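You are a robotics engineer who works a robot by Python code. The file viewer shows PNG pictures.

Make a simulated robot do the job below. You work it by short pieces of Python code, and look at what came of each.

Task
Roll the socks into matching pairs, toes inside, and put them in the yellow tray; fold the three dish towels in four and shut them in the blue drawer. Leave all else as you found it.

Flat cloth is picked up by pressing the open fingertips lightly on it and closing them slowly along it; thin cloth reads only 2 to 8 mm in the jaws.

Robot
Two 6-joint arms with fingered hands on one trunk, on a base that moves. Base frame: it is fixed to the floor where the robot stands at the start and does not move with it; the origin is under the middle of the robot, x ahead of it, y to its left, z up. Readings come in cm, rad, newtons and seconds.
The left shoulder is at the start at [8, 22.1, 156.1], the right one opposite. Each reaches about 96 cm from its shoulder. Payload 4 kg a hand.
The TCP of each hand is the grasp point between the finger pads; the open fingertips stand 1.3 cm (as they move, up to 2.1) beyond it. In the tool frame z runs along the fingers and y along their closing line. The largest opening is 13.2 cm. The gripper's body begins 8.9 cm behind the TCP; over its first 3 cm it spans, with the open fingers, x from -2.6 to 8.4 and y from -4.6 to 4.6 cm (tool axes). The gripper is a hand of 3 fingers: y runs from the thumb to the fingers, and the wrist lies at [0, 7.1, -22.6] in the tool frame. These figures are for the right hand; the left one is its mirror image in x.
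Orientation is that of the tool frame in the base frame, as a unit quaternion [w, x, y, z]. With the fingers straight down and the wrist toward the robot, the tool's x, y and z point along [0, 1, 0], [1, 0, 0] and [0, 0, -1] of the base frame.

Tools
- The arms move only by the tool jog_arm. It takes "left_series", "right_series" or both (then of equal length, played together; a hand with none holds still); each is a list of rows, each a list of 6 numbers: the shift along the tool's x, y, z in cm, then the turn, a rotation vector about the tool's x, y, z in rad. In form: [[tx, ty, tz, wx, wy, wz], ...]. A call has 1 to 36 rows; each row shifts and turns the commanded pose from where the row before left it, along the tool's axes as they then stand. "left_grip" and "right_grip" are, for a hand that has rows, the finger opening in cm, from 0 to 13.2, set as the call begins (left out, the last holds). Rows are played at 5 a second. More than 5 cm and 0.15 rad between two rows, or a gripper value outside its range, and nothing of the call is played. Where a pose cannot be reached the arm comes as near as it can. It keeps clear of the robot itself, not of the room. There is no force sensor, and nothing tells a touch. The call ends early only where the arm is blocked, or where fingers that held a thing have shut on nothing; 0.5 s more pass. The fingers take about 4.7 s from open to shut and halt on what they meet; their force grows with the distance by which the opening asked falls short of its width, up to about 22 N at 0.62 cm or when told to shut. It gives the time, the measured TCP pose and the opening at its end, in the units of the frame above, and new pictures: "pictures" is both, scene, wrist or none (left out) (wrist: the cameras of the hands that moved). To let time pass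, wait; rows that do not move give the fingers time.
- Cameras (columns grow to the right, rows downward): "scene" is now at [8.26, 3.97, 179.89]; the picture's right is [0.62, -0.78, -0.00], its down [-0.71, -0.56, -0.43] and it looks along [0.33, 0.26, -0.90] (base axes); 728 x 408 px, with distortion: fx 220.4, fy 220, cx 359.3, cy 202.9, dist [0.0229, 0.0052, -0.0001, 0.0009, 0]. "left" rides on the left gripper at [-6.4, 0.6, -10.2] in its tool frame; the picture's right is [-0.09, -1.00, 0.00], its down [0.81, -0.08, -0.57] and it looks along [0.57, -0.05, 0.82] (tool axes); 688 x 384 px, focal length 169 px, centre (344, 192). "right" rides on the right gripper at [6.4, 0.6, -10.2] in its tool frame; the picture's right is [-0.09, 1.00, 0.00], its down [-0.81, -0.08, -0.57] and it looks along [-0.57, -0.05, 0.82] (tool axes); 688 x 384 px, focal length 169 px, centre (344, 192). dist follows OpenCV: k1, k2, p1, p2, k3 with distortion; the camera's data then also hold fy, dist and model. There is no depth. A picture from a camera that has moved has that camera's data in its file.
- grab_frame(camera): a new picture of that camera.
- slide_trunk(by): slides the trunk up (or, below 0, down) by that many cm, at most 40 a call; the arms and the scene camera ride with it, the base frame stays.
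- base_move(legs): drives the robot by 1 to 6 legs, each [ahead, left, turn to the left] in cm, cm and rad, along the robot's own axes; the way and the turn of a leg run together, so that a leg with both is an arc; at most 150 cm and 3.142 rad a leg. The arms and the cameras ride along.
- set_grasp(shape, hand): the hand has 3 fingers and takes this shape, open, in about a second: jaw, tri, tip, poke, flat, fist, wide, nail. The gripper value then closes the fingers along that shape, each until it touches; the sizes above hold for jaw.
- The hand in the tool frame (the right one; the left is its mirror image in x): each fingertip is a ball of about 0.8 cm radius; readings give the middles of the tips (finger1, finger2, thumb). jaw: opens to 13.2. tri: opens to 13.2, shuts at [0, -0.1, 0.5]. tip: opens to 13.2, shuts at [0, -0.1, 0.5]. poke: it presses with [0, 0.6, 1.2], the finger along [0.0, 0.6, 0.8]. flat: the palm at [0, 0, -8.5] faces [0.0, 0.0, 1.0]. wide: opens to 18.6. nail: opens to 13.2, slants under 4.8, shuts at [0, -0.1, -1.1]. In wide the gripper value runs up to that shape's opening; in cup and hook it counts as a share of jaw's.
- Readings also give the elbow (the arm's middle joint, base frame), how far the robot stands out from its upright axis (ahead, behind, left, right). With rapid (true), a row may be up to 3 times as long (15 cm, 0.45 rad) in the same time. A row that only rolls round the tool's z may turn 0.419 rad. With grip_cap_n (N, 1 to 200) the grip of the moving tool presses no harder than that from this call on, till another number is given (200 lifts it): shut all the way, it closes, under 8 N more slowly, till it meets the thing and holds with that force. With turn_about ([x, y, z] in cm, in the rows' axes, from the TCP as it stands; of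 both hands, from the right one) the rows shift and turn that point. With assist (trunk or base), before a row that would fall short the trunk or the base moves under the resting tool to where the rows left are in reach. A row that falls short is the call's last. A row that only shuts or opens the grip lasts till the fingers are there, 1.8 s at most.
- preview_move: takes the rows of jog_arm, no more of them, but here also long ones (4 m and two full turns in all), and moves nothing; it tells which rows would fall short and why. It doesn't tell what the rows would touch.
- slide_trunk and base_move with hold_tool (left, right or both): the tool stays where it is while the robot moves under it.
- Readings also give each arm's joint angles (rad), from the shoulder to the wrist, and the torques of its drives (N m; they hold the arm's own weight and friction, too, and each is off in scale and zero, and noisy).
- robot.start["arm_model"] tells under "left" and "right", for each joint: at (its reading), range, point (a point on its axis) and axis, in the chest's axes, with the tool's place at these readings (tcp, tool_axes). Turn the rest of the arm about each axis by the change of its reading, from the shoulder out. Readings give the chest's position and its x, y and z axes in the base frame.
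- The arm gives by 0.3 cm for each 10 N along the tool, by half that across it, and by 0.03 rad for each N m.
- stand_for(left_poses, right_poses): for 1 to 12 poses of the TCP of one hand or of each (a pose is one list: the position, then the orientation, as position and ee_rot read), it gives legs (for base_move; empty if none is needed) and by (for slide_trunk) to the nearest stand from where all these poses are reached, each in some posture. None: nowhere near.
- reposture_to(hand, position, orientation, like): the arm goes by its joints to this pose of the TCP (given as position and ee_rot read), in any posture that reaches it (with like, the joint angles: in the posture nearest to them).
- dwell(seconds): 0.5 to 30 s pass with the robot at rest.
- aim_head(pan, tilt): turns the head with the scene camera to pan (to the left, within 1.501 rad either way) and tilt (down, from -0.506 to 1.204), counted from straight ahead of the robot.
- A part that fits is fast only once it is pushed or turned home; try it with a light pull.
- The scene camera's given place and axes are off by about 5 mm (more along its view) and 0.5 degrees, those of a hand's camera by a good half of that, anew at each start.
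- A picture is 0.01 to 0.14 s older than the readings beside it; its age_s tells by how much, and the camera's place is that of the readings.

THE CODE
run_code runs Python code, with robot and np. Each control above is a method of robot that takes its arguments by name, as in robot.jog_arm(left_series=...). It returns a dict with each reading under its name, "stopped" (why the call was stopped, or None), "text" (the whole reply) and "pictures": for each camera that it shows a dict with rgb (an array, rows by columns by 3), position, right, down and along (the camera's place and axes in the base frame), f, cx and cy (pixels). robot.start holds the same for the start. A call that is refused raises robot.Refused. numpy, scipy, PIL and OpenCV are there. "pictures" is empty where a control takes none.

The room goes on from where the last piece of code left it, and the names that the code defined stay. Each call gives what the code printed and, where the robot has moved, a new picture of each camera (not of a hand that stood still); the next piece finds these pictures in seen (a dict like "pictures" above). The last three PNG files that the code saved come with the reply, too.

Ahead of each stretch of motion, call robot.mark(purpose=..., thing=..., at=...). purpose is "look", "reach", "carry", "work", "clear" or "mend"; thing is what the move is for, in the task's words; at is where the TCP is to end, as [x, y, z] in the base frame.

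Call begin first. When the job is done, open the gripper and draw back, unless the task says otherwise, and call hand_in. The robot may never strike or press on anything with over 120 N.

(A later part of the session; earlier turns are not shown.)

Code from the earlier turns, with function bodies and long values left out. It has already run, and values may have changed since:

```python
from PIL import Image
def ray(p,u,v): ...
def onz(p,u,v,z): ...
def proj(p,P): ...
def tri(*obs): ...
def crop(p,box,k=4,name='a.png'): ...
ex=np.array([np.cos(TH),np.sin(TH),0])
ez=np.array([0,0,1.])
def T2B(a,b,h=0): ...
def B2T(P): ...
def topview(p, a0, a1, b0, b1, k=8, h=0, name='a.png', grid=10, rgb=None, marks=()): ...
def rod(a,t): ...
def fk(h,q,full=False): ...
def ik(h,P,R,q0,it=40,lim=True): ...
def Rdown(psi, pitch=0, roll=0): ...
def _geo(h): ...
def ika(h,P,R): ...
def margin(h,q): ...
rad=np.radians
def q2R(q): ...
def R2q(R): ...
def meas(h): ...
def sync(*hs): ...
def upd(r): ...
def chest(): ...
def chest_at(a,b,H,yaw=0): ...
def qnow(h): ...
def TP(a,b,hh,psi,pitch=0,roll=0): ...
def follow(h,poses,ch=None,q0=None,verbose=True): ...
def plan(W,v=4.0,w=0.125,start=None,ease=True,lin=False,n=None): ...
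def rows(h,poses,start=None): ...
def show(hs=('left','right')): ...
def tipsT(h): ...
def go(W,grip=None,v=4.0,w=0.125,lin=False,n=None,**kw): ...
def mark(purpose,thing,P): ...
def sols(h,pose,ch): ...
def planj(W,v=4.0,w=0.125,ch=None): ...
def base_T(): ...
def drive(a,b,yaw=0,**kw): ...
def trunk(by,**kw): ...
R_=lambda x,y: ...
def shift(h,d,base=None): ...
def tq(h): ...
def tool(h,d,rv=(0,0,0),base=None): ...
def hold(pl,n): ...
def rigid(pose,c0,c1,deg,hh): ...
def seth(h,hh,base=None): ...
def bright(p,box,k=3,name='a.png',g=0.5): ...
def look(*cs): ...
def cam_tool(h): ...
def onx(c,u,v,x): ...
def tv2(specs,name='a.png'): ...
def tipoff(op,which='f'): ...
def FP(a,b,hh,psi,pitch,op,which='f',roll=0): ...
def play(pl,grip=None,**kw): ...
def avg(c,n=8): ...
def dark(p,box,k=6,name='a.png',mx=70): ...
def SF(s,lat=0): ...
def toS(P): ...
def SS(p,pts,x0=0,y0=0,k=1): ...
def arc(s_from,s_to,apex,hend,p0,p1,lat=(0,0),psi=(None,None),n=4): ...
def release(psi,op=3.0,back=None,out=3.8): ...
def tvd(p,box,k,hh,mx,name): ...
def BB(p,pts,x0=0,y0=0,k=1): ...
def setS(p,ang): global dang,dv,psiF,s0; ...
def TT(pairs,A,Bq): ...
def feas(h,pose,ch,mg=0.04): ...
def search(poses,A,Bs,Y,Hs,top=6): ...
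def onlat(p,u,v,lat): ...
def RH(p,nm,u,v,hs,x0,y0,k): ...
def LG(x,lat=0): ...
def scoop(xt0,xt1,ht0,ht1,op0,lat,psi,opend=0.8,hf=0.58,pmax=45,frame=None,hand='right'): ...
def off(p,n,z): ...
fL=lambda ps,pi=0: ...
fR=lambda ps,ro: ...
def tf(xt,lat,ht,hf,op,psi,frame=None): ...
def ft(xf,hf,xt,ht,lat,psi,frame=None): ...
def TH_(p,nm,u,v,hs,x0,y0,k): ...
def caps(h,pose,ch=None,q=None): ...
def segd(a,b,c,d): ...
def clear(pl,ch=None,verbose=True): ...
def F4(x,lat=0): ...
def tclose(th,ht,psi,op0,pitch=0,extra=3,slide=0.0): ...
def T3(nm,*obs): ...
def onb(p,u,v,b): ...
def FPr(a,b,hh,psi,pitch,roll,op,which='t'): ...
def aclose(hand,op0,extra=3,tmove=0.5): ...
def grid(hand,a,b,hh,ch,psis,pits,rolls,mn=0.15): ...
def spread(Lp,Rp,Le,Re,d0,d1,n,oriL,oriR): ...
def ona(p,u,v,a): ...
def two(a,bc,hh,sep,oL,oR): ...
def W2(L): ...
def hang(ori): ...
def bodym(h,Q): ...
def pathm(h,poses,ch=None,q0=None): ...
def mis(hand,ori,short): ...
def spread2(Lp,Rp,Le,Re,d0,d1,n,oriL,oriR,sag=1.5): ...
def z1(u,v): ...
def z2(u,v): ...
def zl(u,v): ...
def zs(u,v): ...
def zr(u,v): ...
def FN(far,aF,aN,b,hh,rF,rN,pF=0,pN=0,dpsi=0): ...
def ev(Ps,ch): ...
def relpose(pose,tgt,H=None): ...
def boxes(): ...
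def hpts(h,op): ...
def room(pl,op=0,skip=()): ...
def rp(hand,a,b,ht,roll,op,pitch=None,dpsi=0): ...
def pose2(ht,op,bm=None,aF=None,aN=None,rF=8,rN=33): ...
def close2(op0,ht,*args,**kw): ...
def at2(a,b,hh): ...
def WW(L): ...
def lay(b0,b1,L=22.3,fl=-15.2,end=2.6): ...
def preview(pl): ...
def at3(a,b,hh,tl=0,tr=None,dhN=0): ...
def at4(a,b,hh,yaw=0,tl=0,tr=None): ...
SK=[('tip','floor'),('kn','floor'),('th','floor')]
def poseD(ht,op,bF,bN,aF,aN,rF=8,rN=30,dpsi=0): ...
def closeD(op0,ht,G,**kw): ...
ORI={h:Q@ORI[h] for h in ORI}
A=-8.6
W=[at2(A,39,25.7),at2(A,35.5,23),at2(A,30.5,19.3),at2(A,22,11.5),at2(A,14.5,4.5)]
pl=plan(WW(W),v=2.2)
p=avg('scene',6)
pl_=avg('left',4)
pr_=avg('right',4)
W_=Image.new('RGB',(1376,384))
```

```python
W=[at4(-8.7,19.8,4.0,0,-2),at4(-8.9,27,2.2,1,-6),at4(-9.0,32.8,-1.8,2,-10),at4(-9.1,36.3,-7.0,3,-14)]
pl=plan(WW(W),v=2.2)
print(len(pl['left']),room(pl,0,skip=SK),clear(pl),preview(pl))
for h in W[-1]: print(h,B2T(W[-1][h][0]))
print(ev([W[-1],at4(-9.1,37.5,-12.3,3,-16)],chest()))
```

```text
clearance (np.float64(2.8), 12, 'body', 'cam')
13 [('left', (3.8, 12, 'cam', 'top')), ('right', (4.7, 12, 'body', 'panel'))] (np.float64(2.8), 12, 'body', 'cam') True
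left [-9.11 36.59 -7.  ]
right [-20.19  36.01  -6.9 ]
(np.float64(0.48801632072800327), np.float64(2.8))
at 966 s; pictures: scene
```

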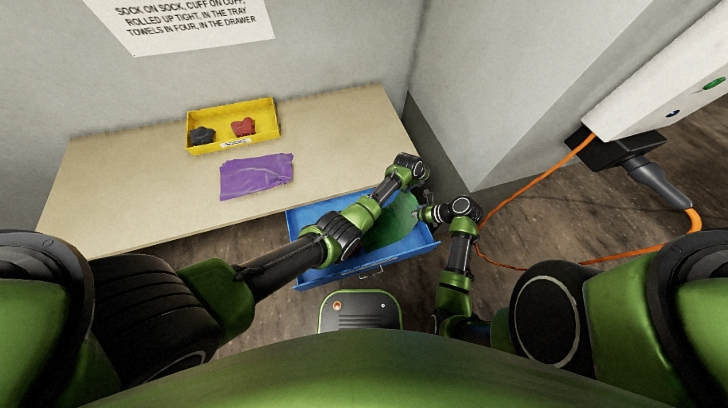

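```python
mark('mend','green dish towel',W[-1]['left'])
r=play(pl)
p=avg('scene',6);pl_=avg('left',4);pr_=avg('right',4)
W_=Image.new('RGB',(1376,384));W_.paste(Image.fromarray(pl_['rgb']),(0,0));W_.paste(Image.fromarray(pr_['rgb']),(688,0));W_.save('b.png')
tv2([(p,(-32,2,10,50),20,-14.5,0.7)],'a.png')
tv2([(pl_,(-32,2,10,50),20,-14.5,0.7),(pr_,(-32,2,10,50),20,-14.5,0.7)],'c.png')
```

```text
left T [-9.06 36.6  -7.  ] err [0.04 0.01 0.  ] rot 0.004 open 0.0 tips h [-7.53 -7.78 -7.21]
right T [-20.    36.09  -6.86] err [0.2  0.06 0.04] rot 0.008 open 0.0 tips h [-6.63 -7.27 -7.05]
at 970 s; pictures: scene, right, left, b.png, a.png, c.png
```

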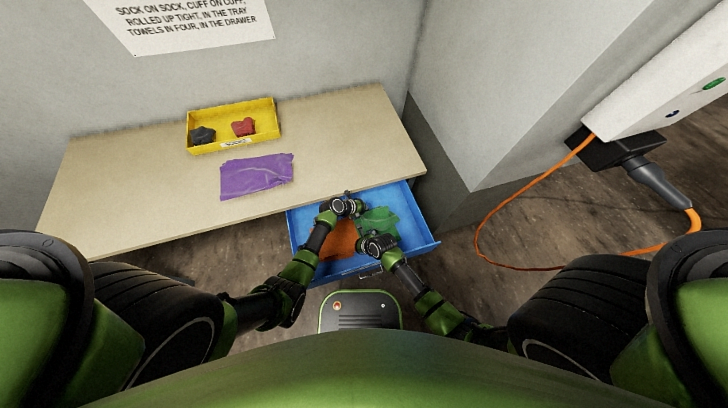

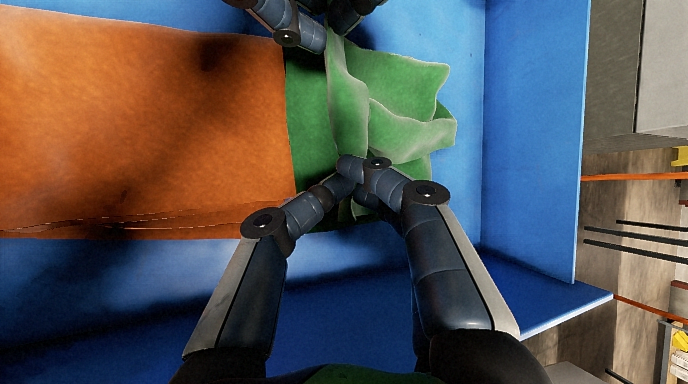

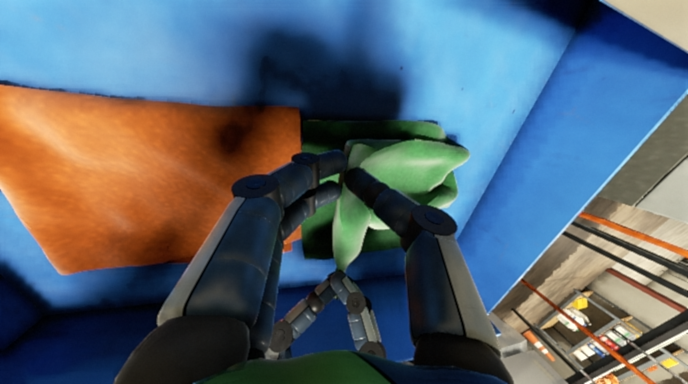

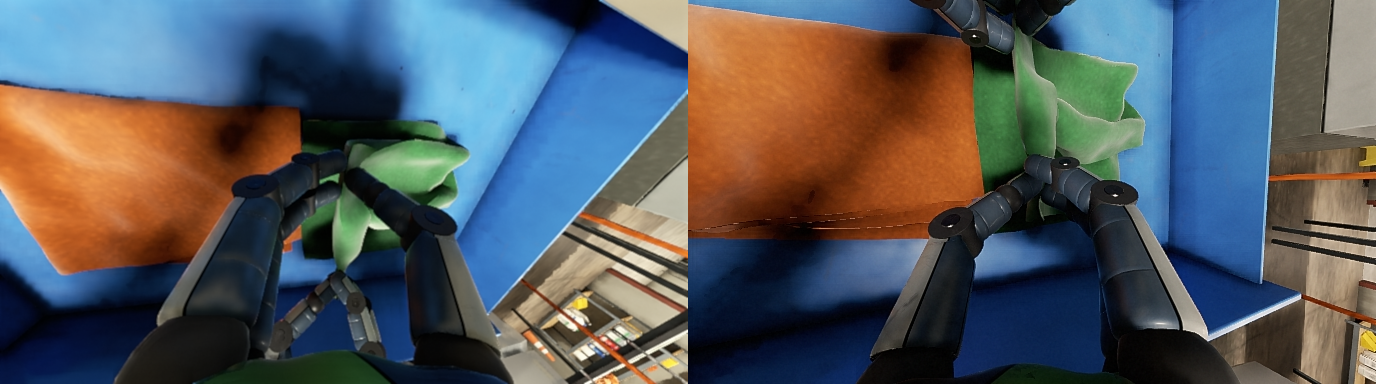

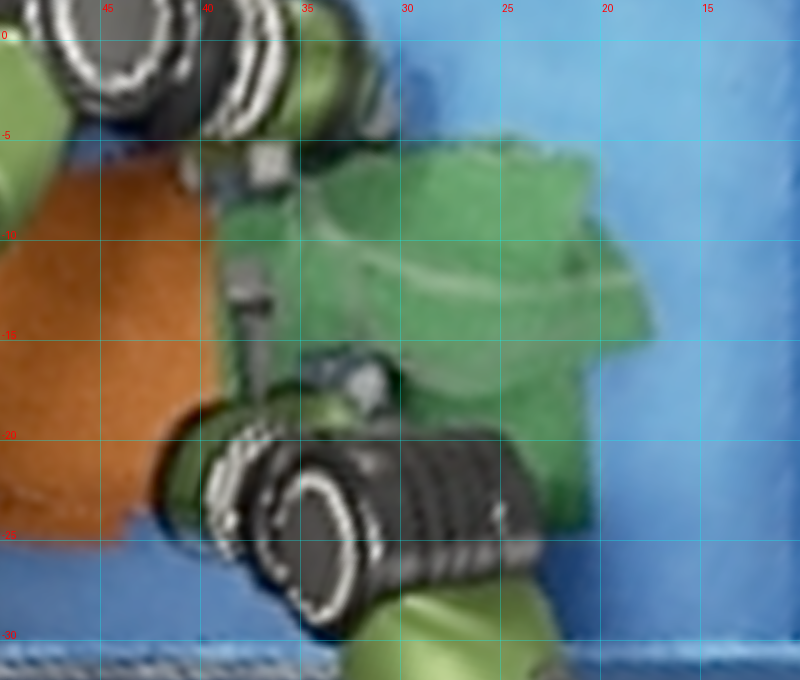

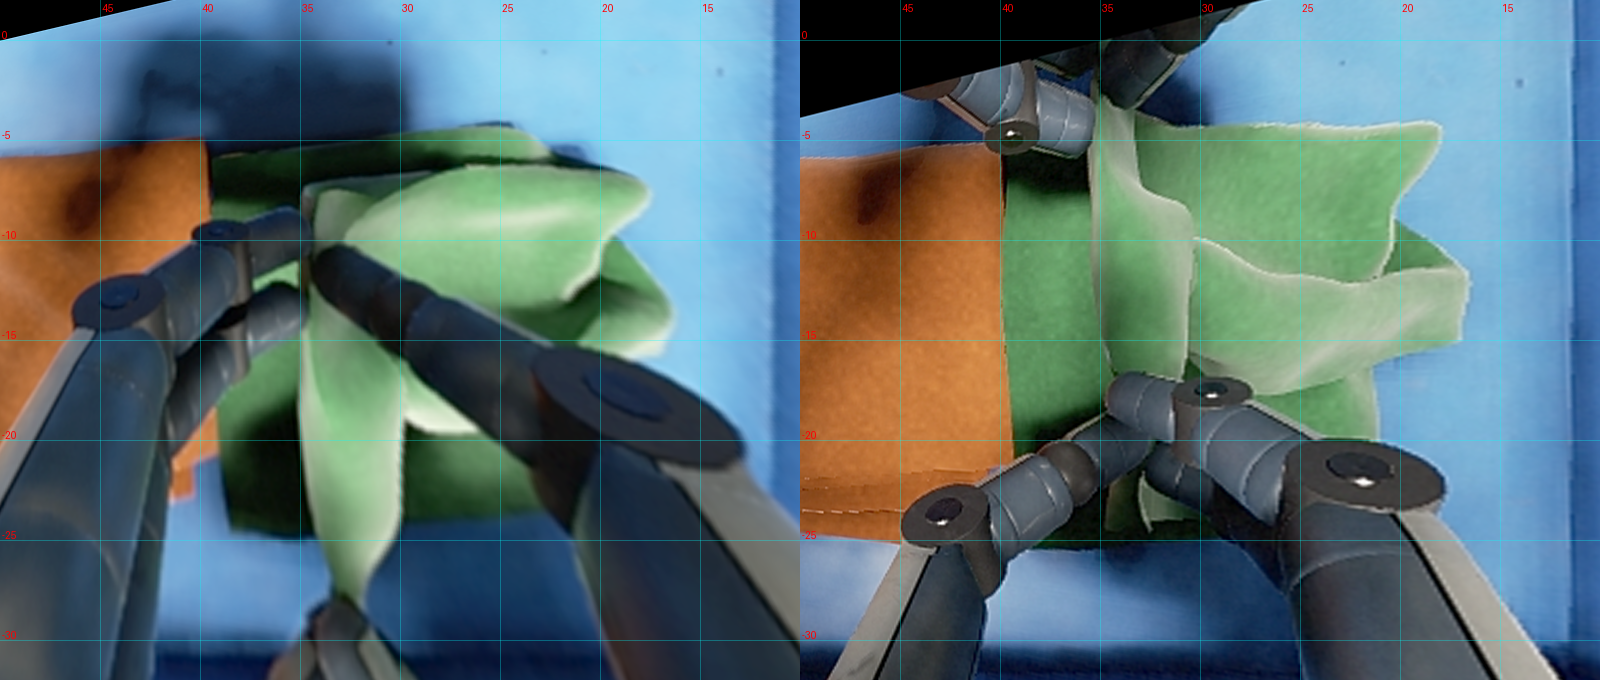

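```python
W=[at4(-9.1,38,-9.3,3,-16),at4(-9.1,38.6,-11.6,3,-18)]
pl=plan(WW(W),v=1.0)
print(len(pl['left']),room(pl,0,skip=SK),clear(pl))
mark('mend','green dish towel',W[-1]['left'])
r=play(pl)
def look3(box=(-32,2,10,50),hh=-14.5,k=20):
    global p,pl_,pr_
    p=avg('scene',6);pl_=avg('left',4);pr_=avg('right',4)
    tv2([(p,box,k,hh,0.7)],'a.png')
    tv2([(pl_,box,k,hh,0.7),(pr_,box,k,hh,0.7)],'c.png')
look3()
```

```text
clearance (np.float64(2.8), 6, 'body', 'cam')
7 [('left', (2.4, 6, 'cam', 'top')), ('right', (1.1, 6, 'body', 'panel'))] (np.float64(2.8), 6, 'body', 'cam')
left T [ -9.02  38.89 -11.53] err [ 0.09 -0.02  0.07] rot 0.004 open 0.0 tips h [-12.09 -12.35 -11.67]
right T [-19.99  38.35 -11.49] err [0.2  0.01 0.01] rot 0.004 open 0.0 tips h [-11.24 -11.78 -11.67]
at 972 s; pictures: scene, right, left, a.png, c.png
```

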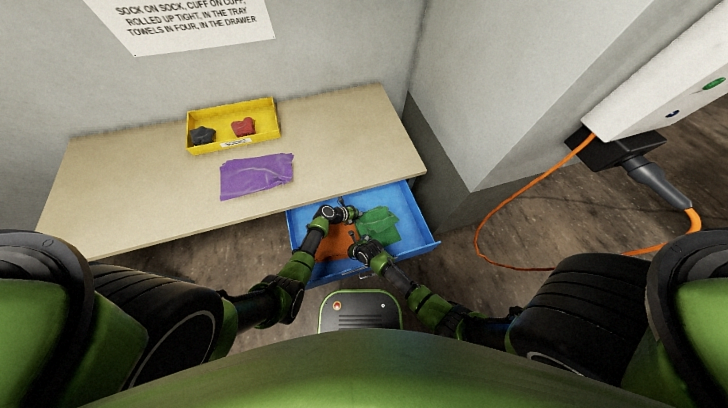

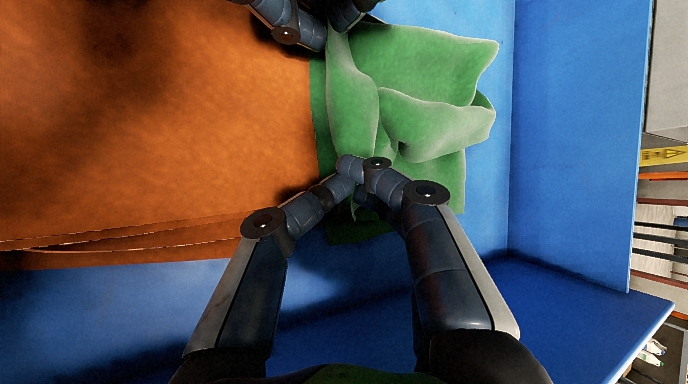

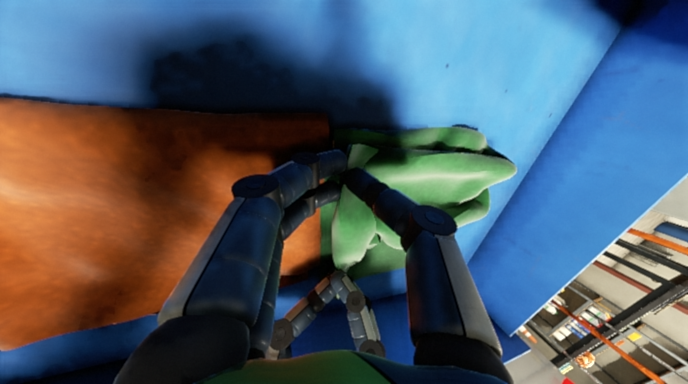

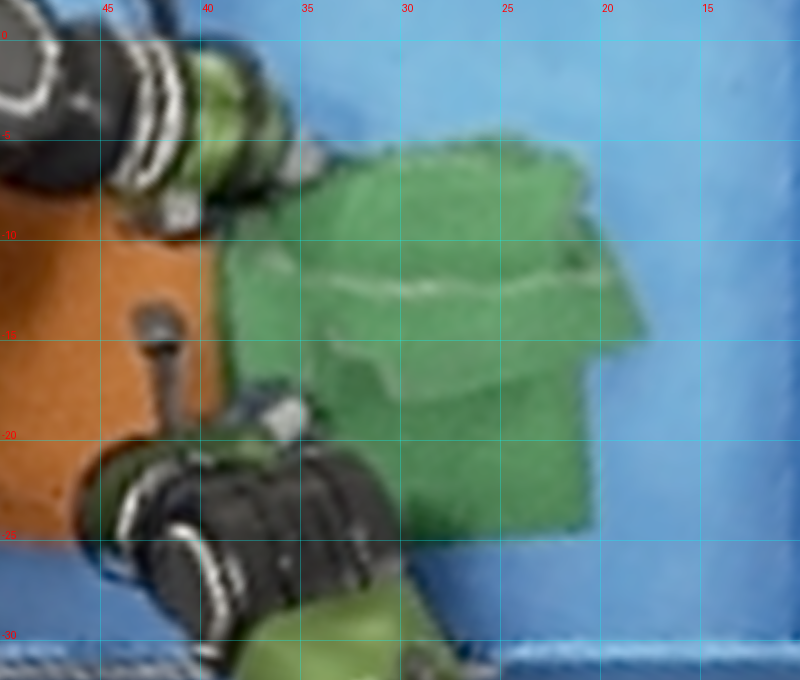

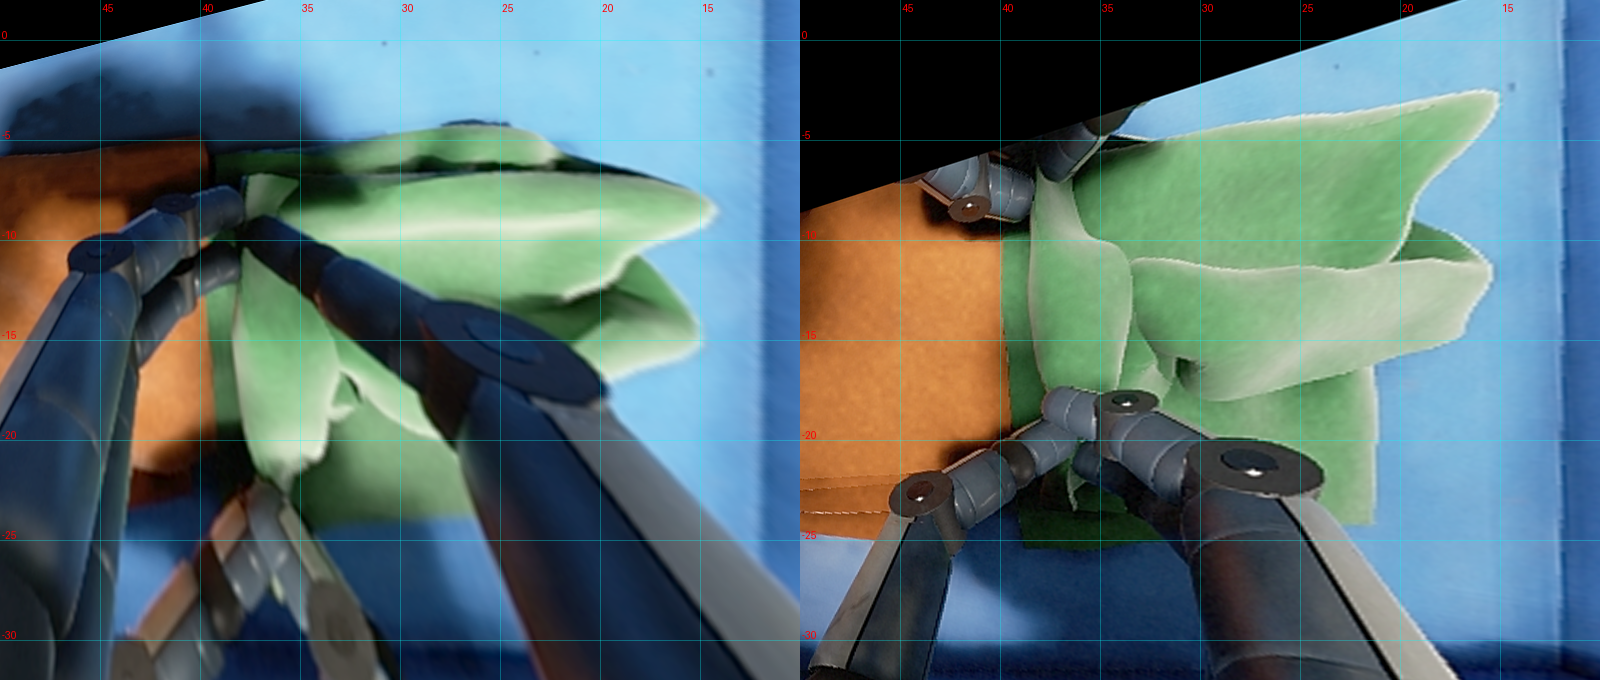

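```python
bright(pr_,(290,0,520,260),4,'a.png',0.9)
bright(pl_,(300,110,530,300),5,'b.png',0.9)
bright(p,(345,195,415,260),14,'c.png',0.8)
```

```text
at 972 s; pictures: a.png, b.png, c.png
```

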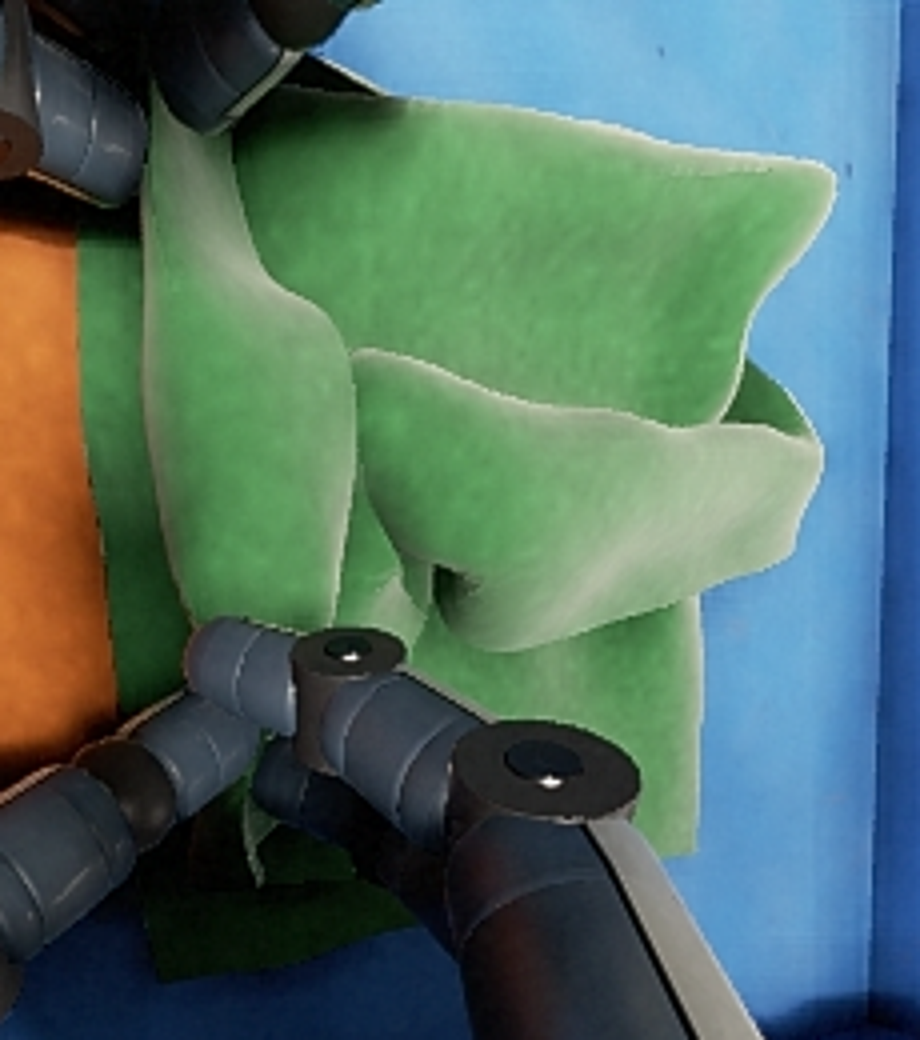

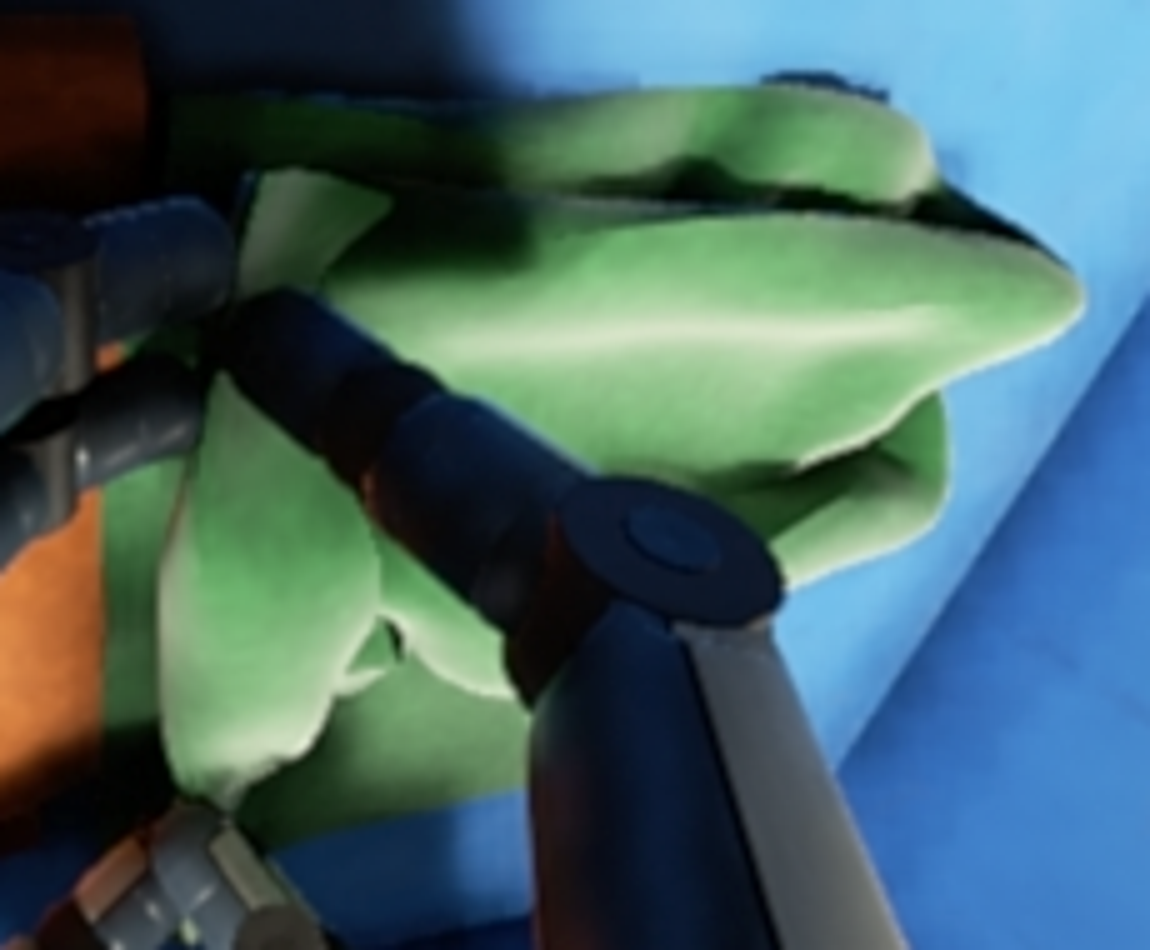

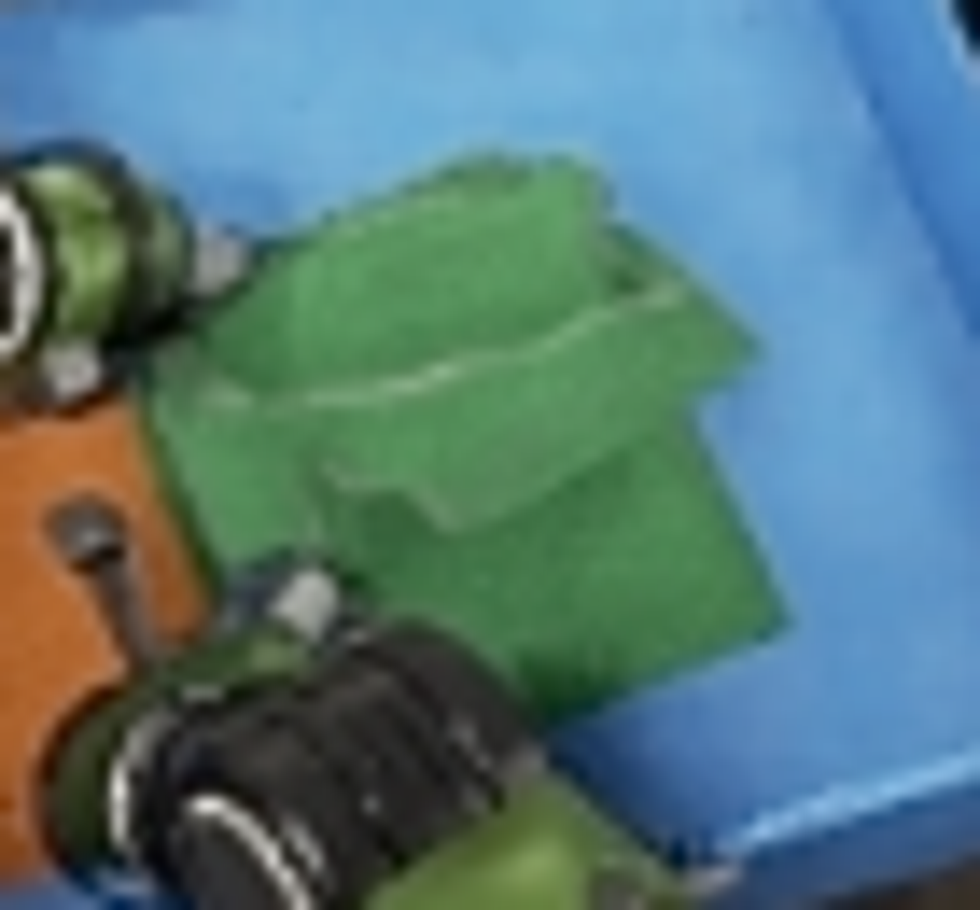

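```python
def at5(am,bm,hm,th,d,tl=0,S=11.1,yawf=1.0):
    "pair by its middle; far hand ahead by d along the direction th (deg, from +b toward up)"
    u=np.array([0,np.cos(rad(th)),np.sin(rad(th))]);s=np.sqrt(S*S-d*d)
    yaw=np.arctan2(d*u[1],s)*yawf
    out={}
    for h,sg in (('left',1),('right',-1)):
        X=np.array([am,bm,hm])+sg*(np.array([s/2,0,0])+u*d/2)
        out[h]=(T2B(*X),rod(ez,yaw)@rod(ex,rad(tl))@ORI[h])
    return out
am=-14.6
W=[at5(am,37,-6.5,25,1.6,-13),at5(am,33,1,55,2.3,-7),at5(am,28,8,85,2.3,-2),at5(am,27,11,90,2.3,0)]
pl=plan(WW(W),v=2.0)
print(len(pl['left']),room(pl,0,skip=SK),clear(pl),preview(pl))
for w in W: print([B2T(w[h][0]).round(1) for h in w],ev([w],chest()))
```

```text
clearance (np.float64(2.8), 0, 'body', 'cam')
15 [('left', (2.4, 0, 'cam', 'top')), ('right', (1.6, 0, 'body', 'panel'))] (np.float64(2.8), 0, 'body', 'cam') True
[array([-9.1, 37.7, -6.2]), array([-20.1,  36.3,  -6.8])] (np.float64(0.5370439356498845), np.float64(2.9))
[array([-9.2, 33.7,  1.9]), array([-20. ,  32.3,   0.1])] (np.float64(0.569125688894772), np.float64(2.9))
[array([-9.2, 28.1,  9.1]), array([-20. ,  27.9,   6.9])] (np.float64(0.4252949402891531), np.float64(2.9))
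[array([-9.2, 27. , 12.2]), array([-20. ,  27. ,   9.8])] (np.float64(0.3806545477464184), np.float64(2.9))
at 972 s; pictures: scene
```

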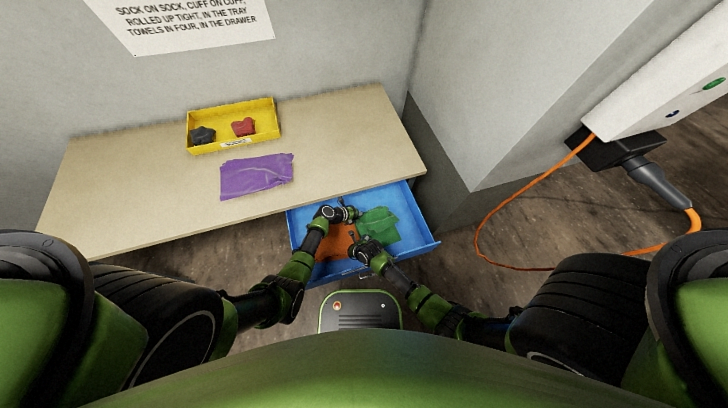

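```python
mark('mend','green dish towel',W[-1]['left'])
r=play(pl)
p=avg('scene',6);pl_=avg('left',4);pr_=avg('right',4)
bright(pr_,(200,0,480,280),4,'a.png',0.8)
bright(pl_,(200,60,480,300),4,'b.png',0.8)
bright(p,(320,160,440,280),9,'c.png',0.7)
```

```text
left T [-9.16 26.94 12.15] err [ 0.   -0.06  0.  ] rot 0.004 open 0.0 tips h [11.74 11.54 11.78]
right T [-19.96  26.98   9.9 ] err [ 0.06 -0.03  0.05] rot 0.008 open 0.0 tips h [10.01  9.12  9.68]
at 977 s; pictures: scene, right, left, a.png, b.png, c.png
```

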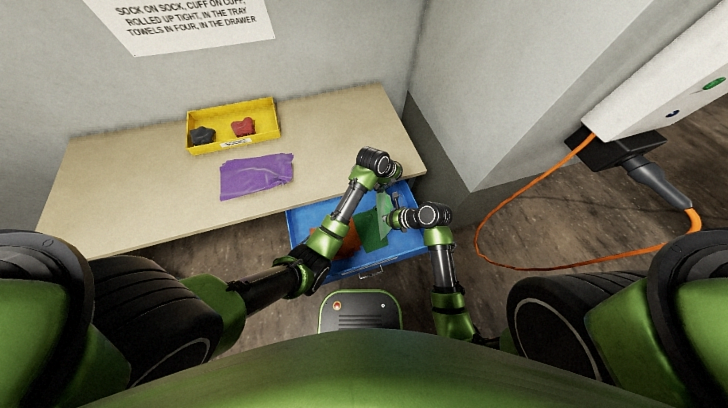

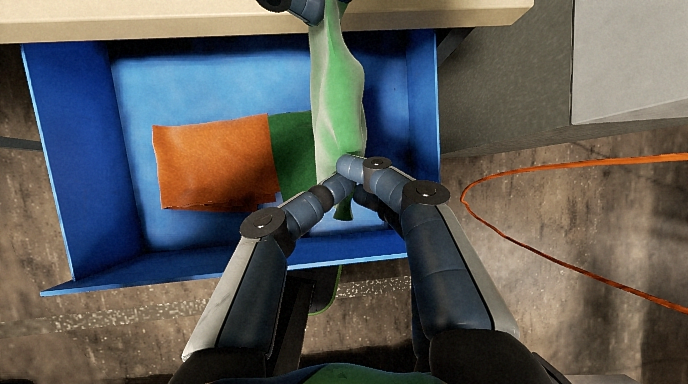

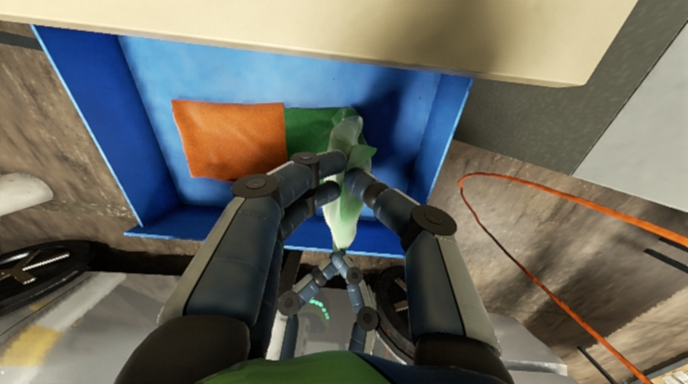

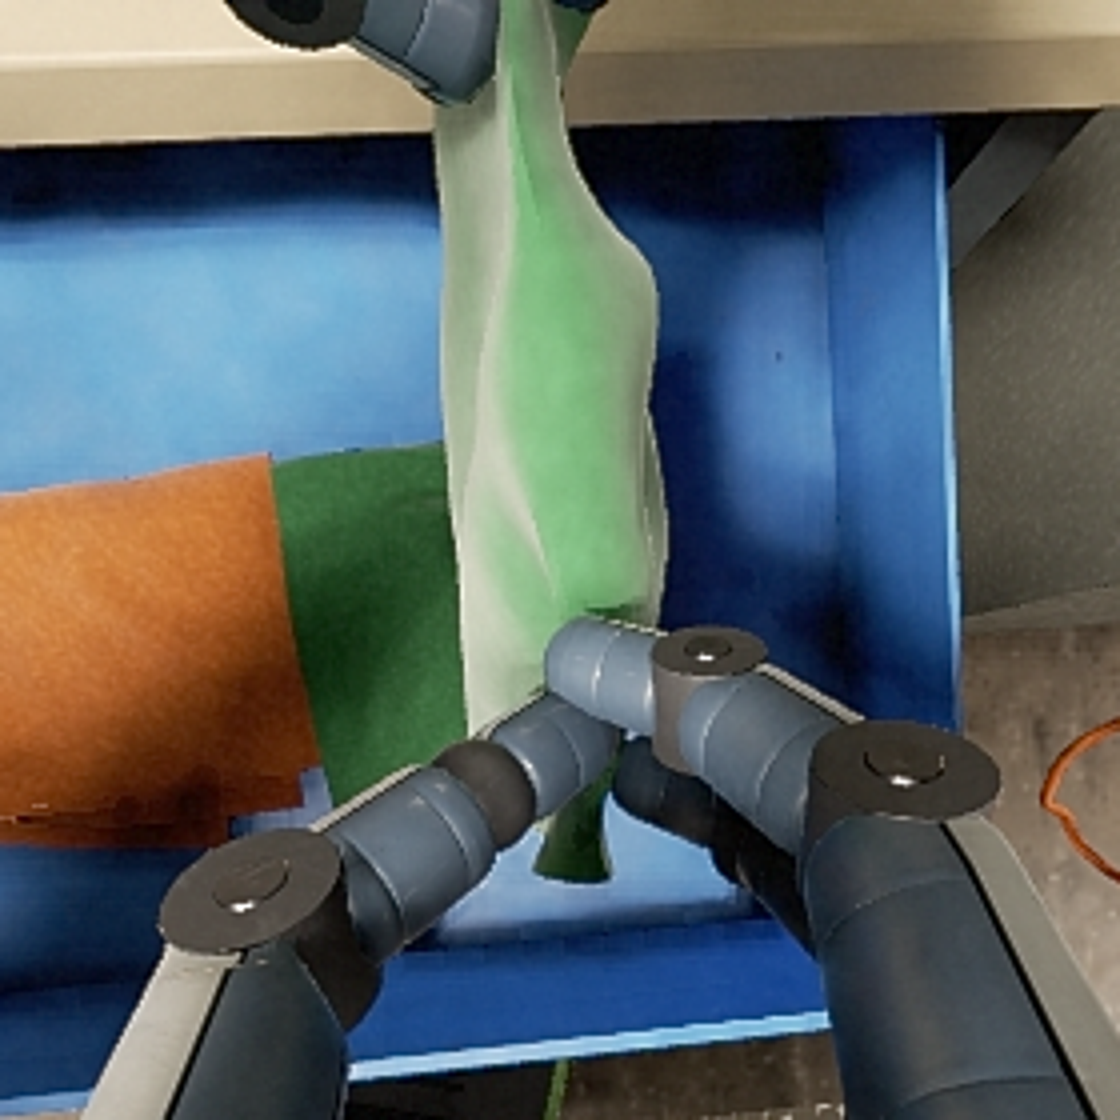

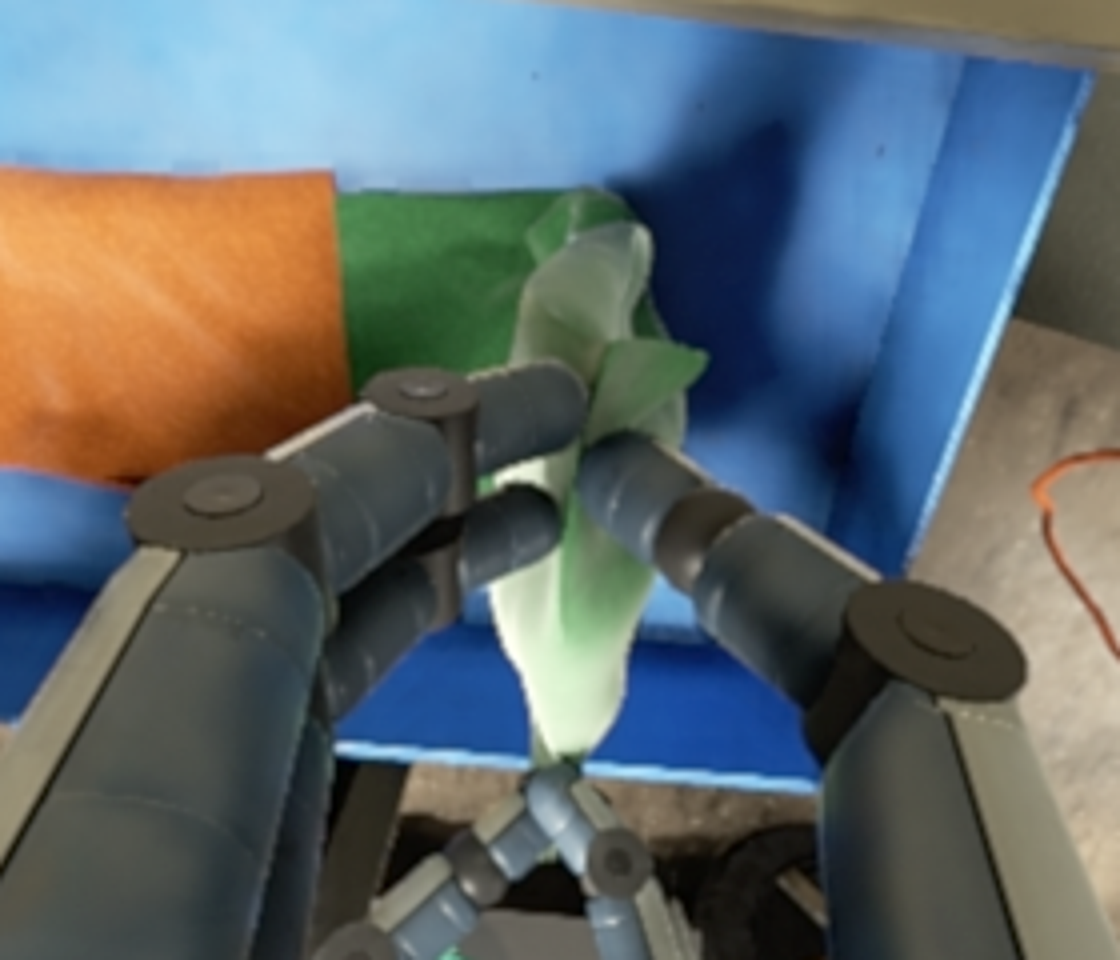

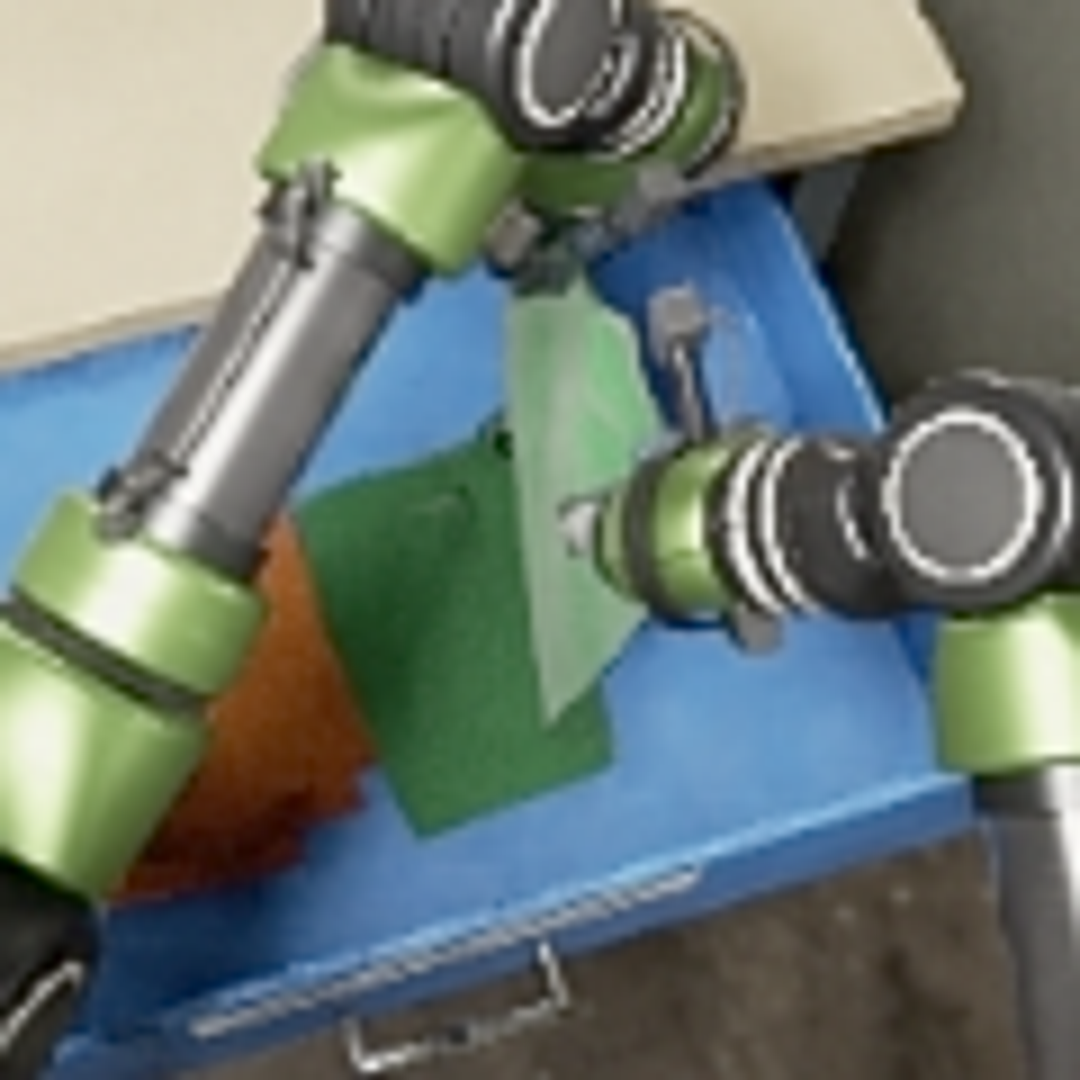

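```python
p=avg('scene',16)
tv2([(p,(-32,2,10,50),24,-15,0.7)],'a.png')
tv2([(pl_,(-32,2,10,50),20,-15,0.7),(pr_,(-32,2,10,50),20,-15,0.7)],'c.png')
bright(p,(345,185,410,260),14,'b.png',0.6)
print(B2T(np.array(p['position'])))
```

```text
[-49.14  48.21  85.61]
at 977 s; pictures: a.png, c.png, b.png
```

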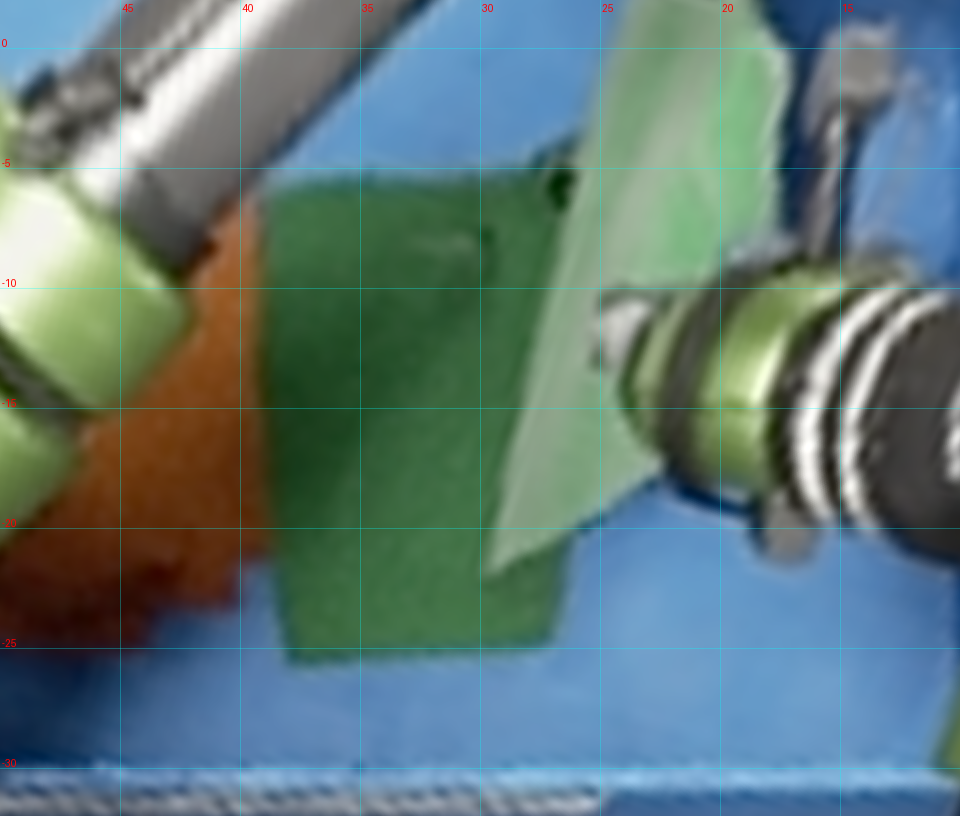

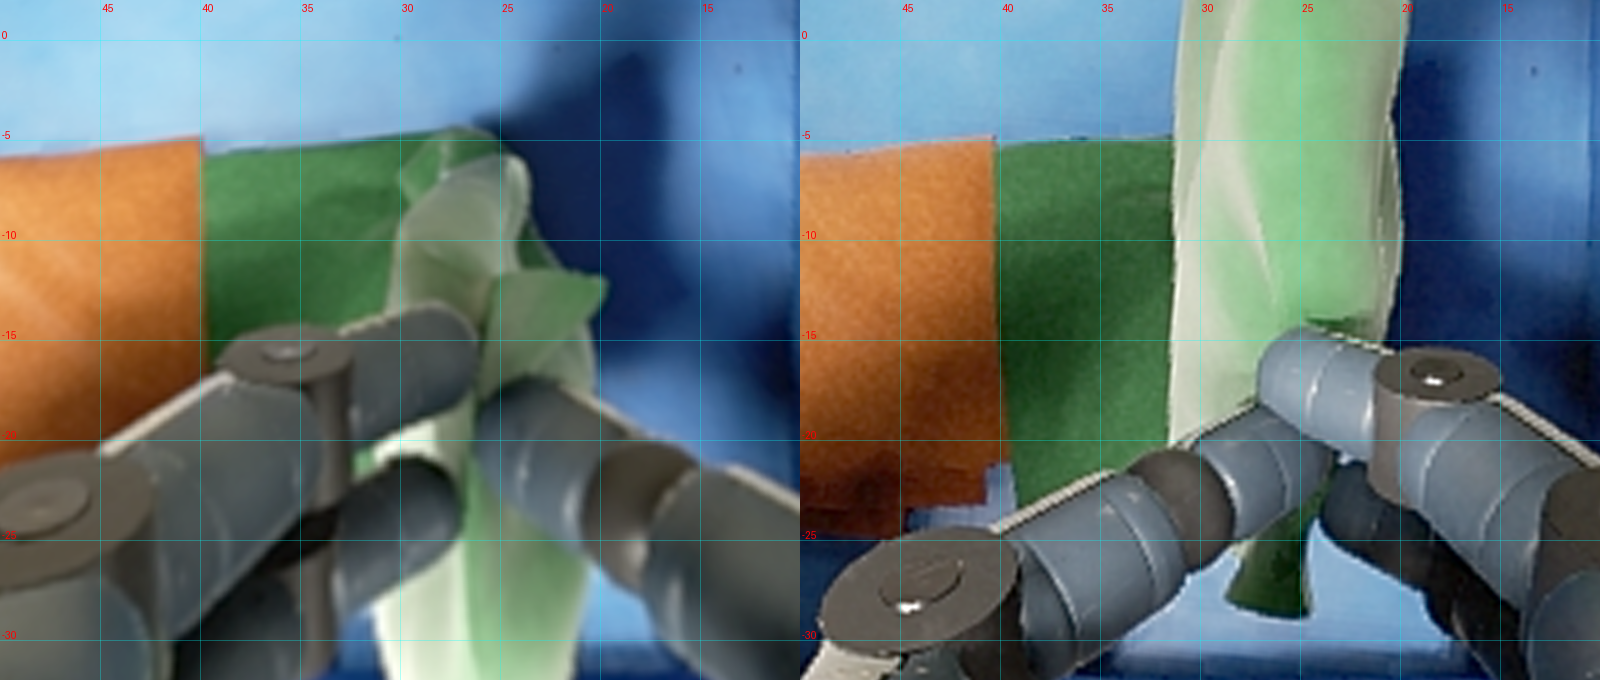

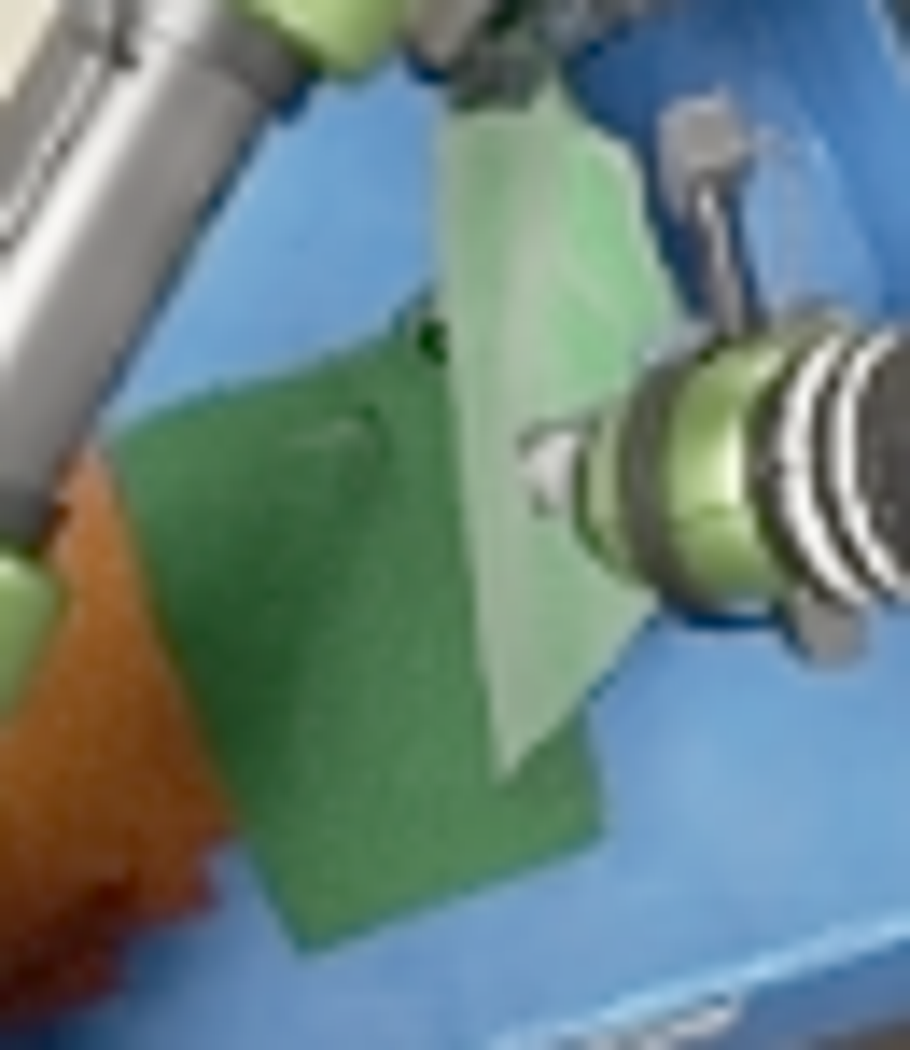

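```python
W=[at5(am,20,9.5,100,2.3,3),at5(am,13.5,6,108,2.3,6),at5(am,11.8,3.2,108,2.3,6)]
pl=plan(WW(W),v=1.8)
print(len(pl['left']),room(pl,0,skip=SK),clear(pl))
for w in W: print([B2T(w[h][0]).round(1) for h in w],ev([w],chest()))
mark('mend','green dish towel',W[-1]['left'])
r=play(pl)
look3((-32,2,5,45),-15)
```

```text
clearance (np.float64(2.8), 8, 'body', 'cam')
12 [('left', (7.6, 11, 'tip', 'sideR')), ('right', (5.0, 11, 'tip', 'sideR'))] (np.float64(2.8), 8, 'body', 'cam')
[array([-9.2, 19.8, 10.6]), array([-20. ,  20.2,   8.4])] (np.float64(0.23401695918013737), np.float64(2.9))
[array([-9.2, 13.1,  7.1]), array([-20. ,  13.9,   4.9])] (np.float64(0.25933567761704984), np.float64(2.8))
[array([-9.2, 11.4,  4.3]), array([-20. ,  12.2,   2.1])] (np.float64(-0.0635161581378118), -9)
left T [-9.15 11.41  4.31] err [ 0.01 -0.04  0.02] rot 0.007 open 0.0 tips h [3.98 3.78 3.85]
right T [-19.92  12.16   2.16] err [ 0.11 -0.    0.05] rot 0.008 open 0.0 tips h [2.21 1.23 1.93]
at 981 s; pictures: scene, right, left, a.png, c.png
```

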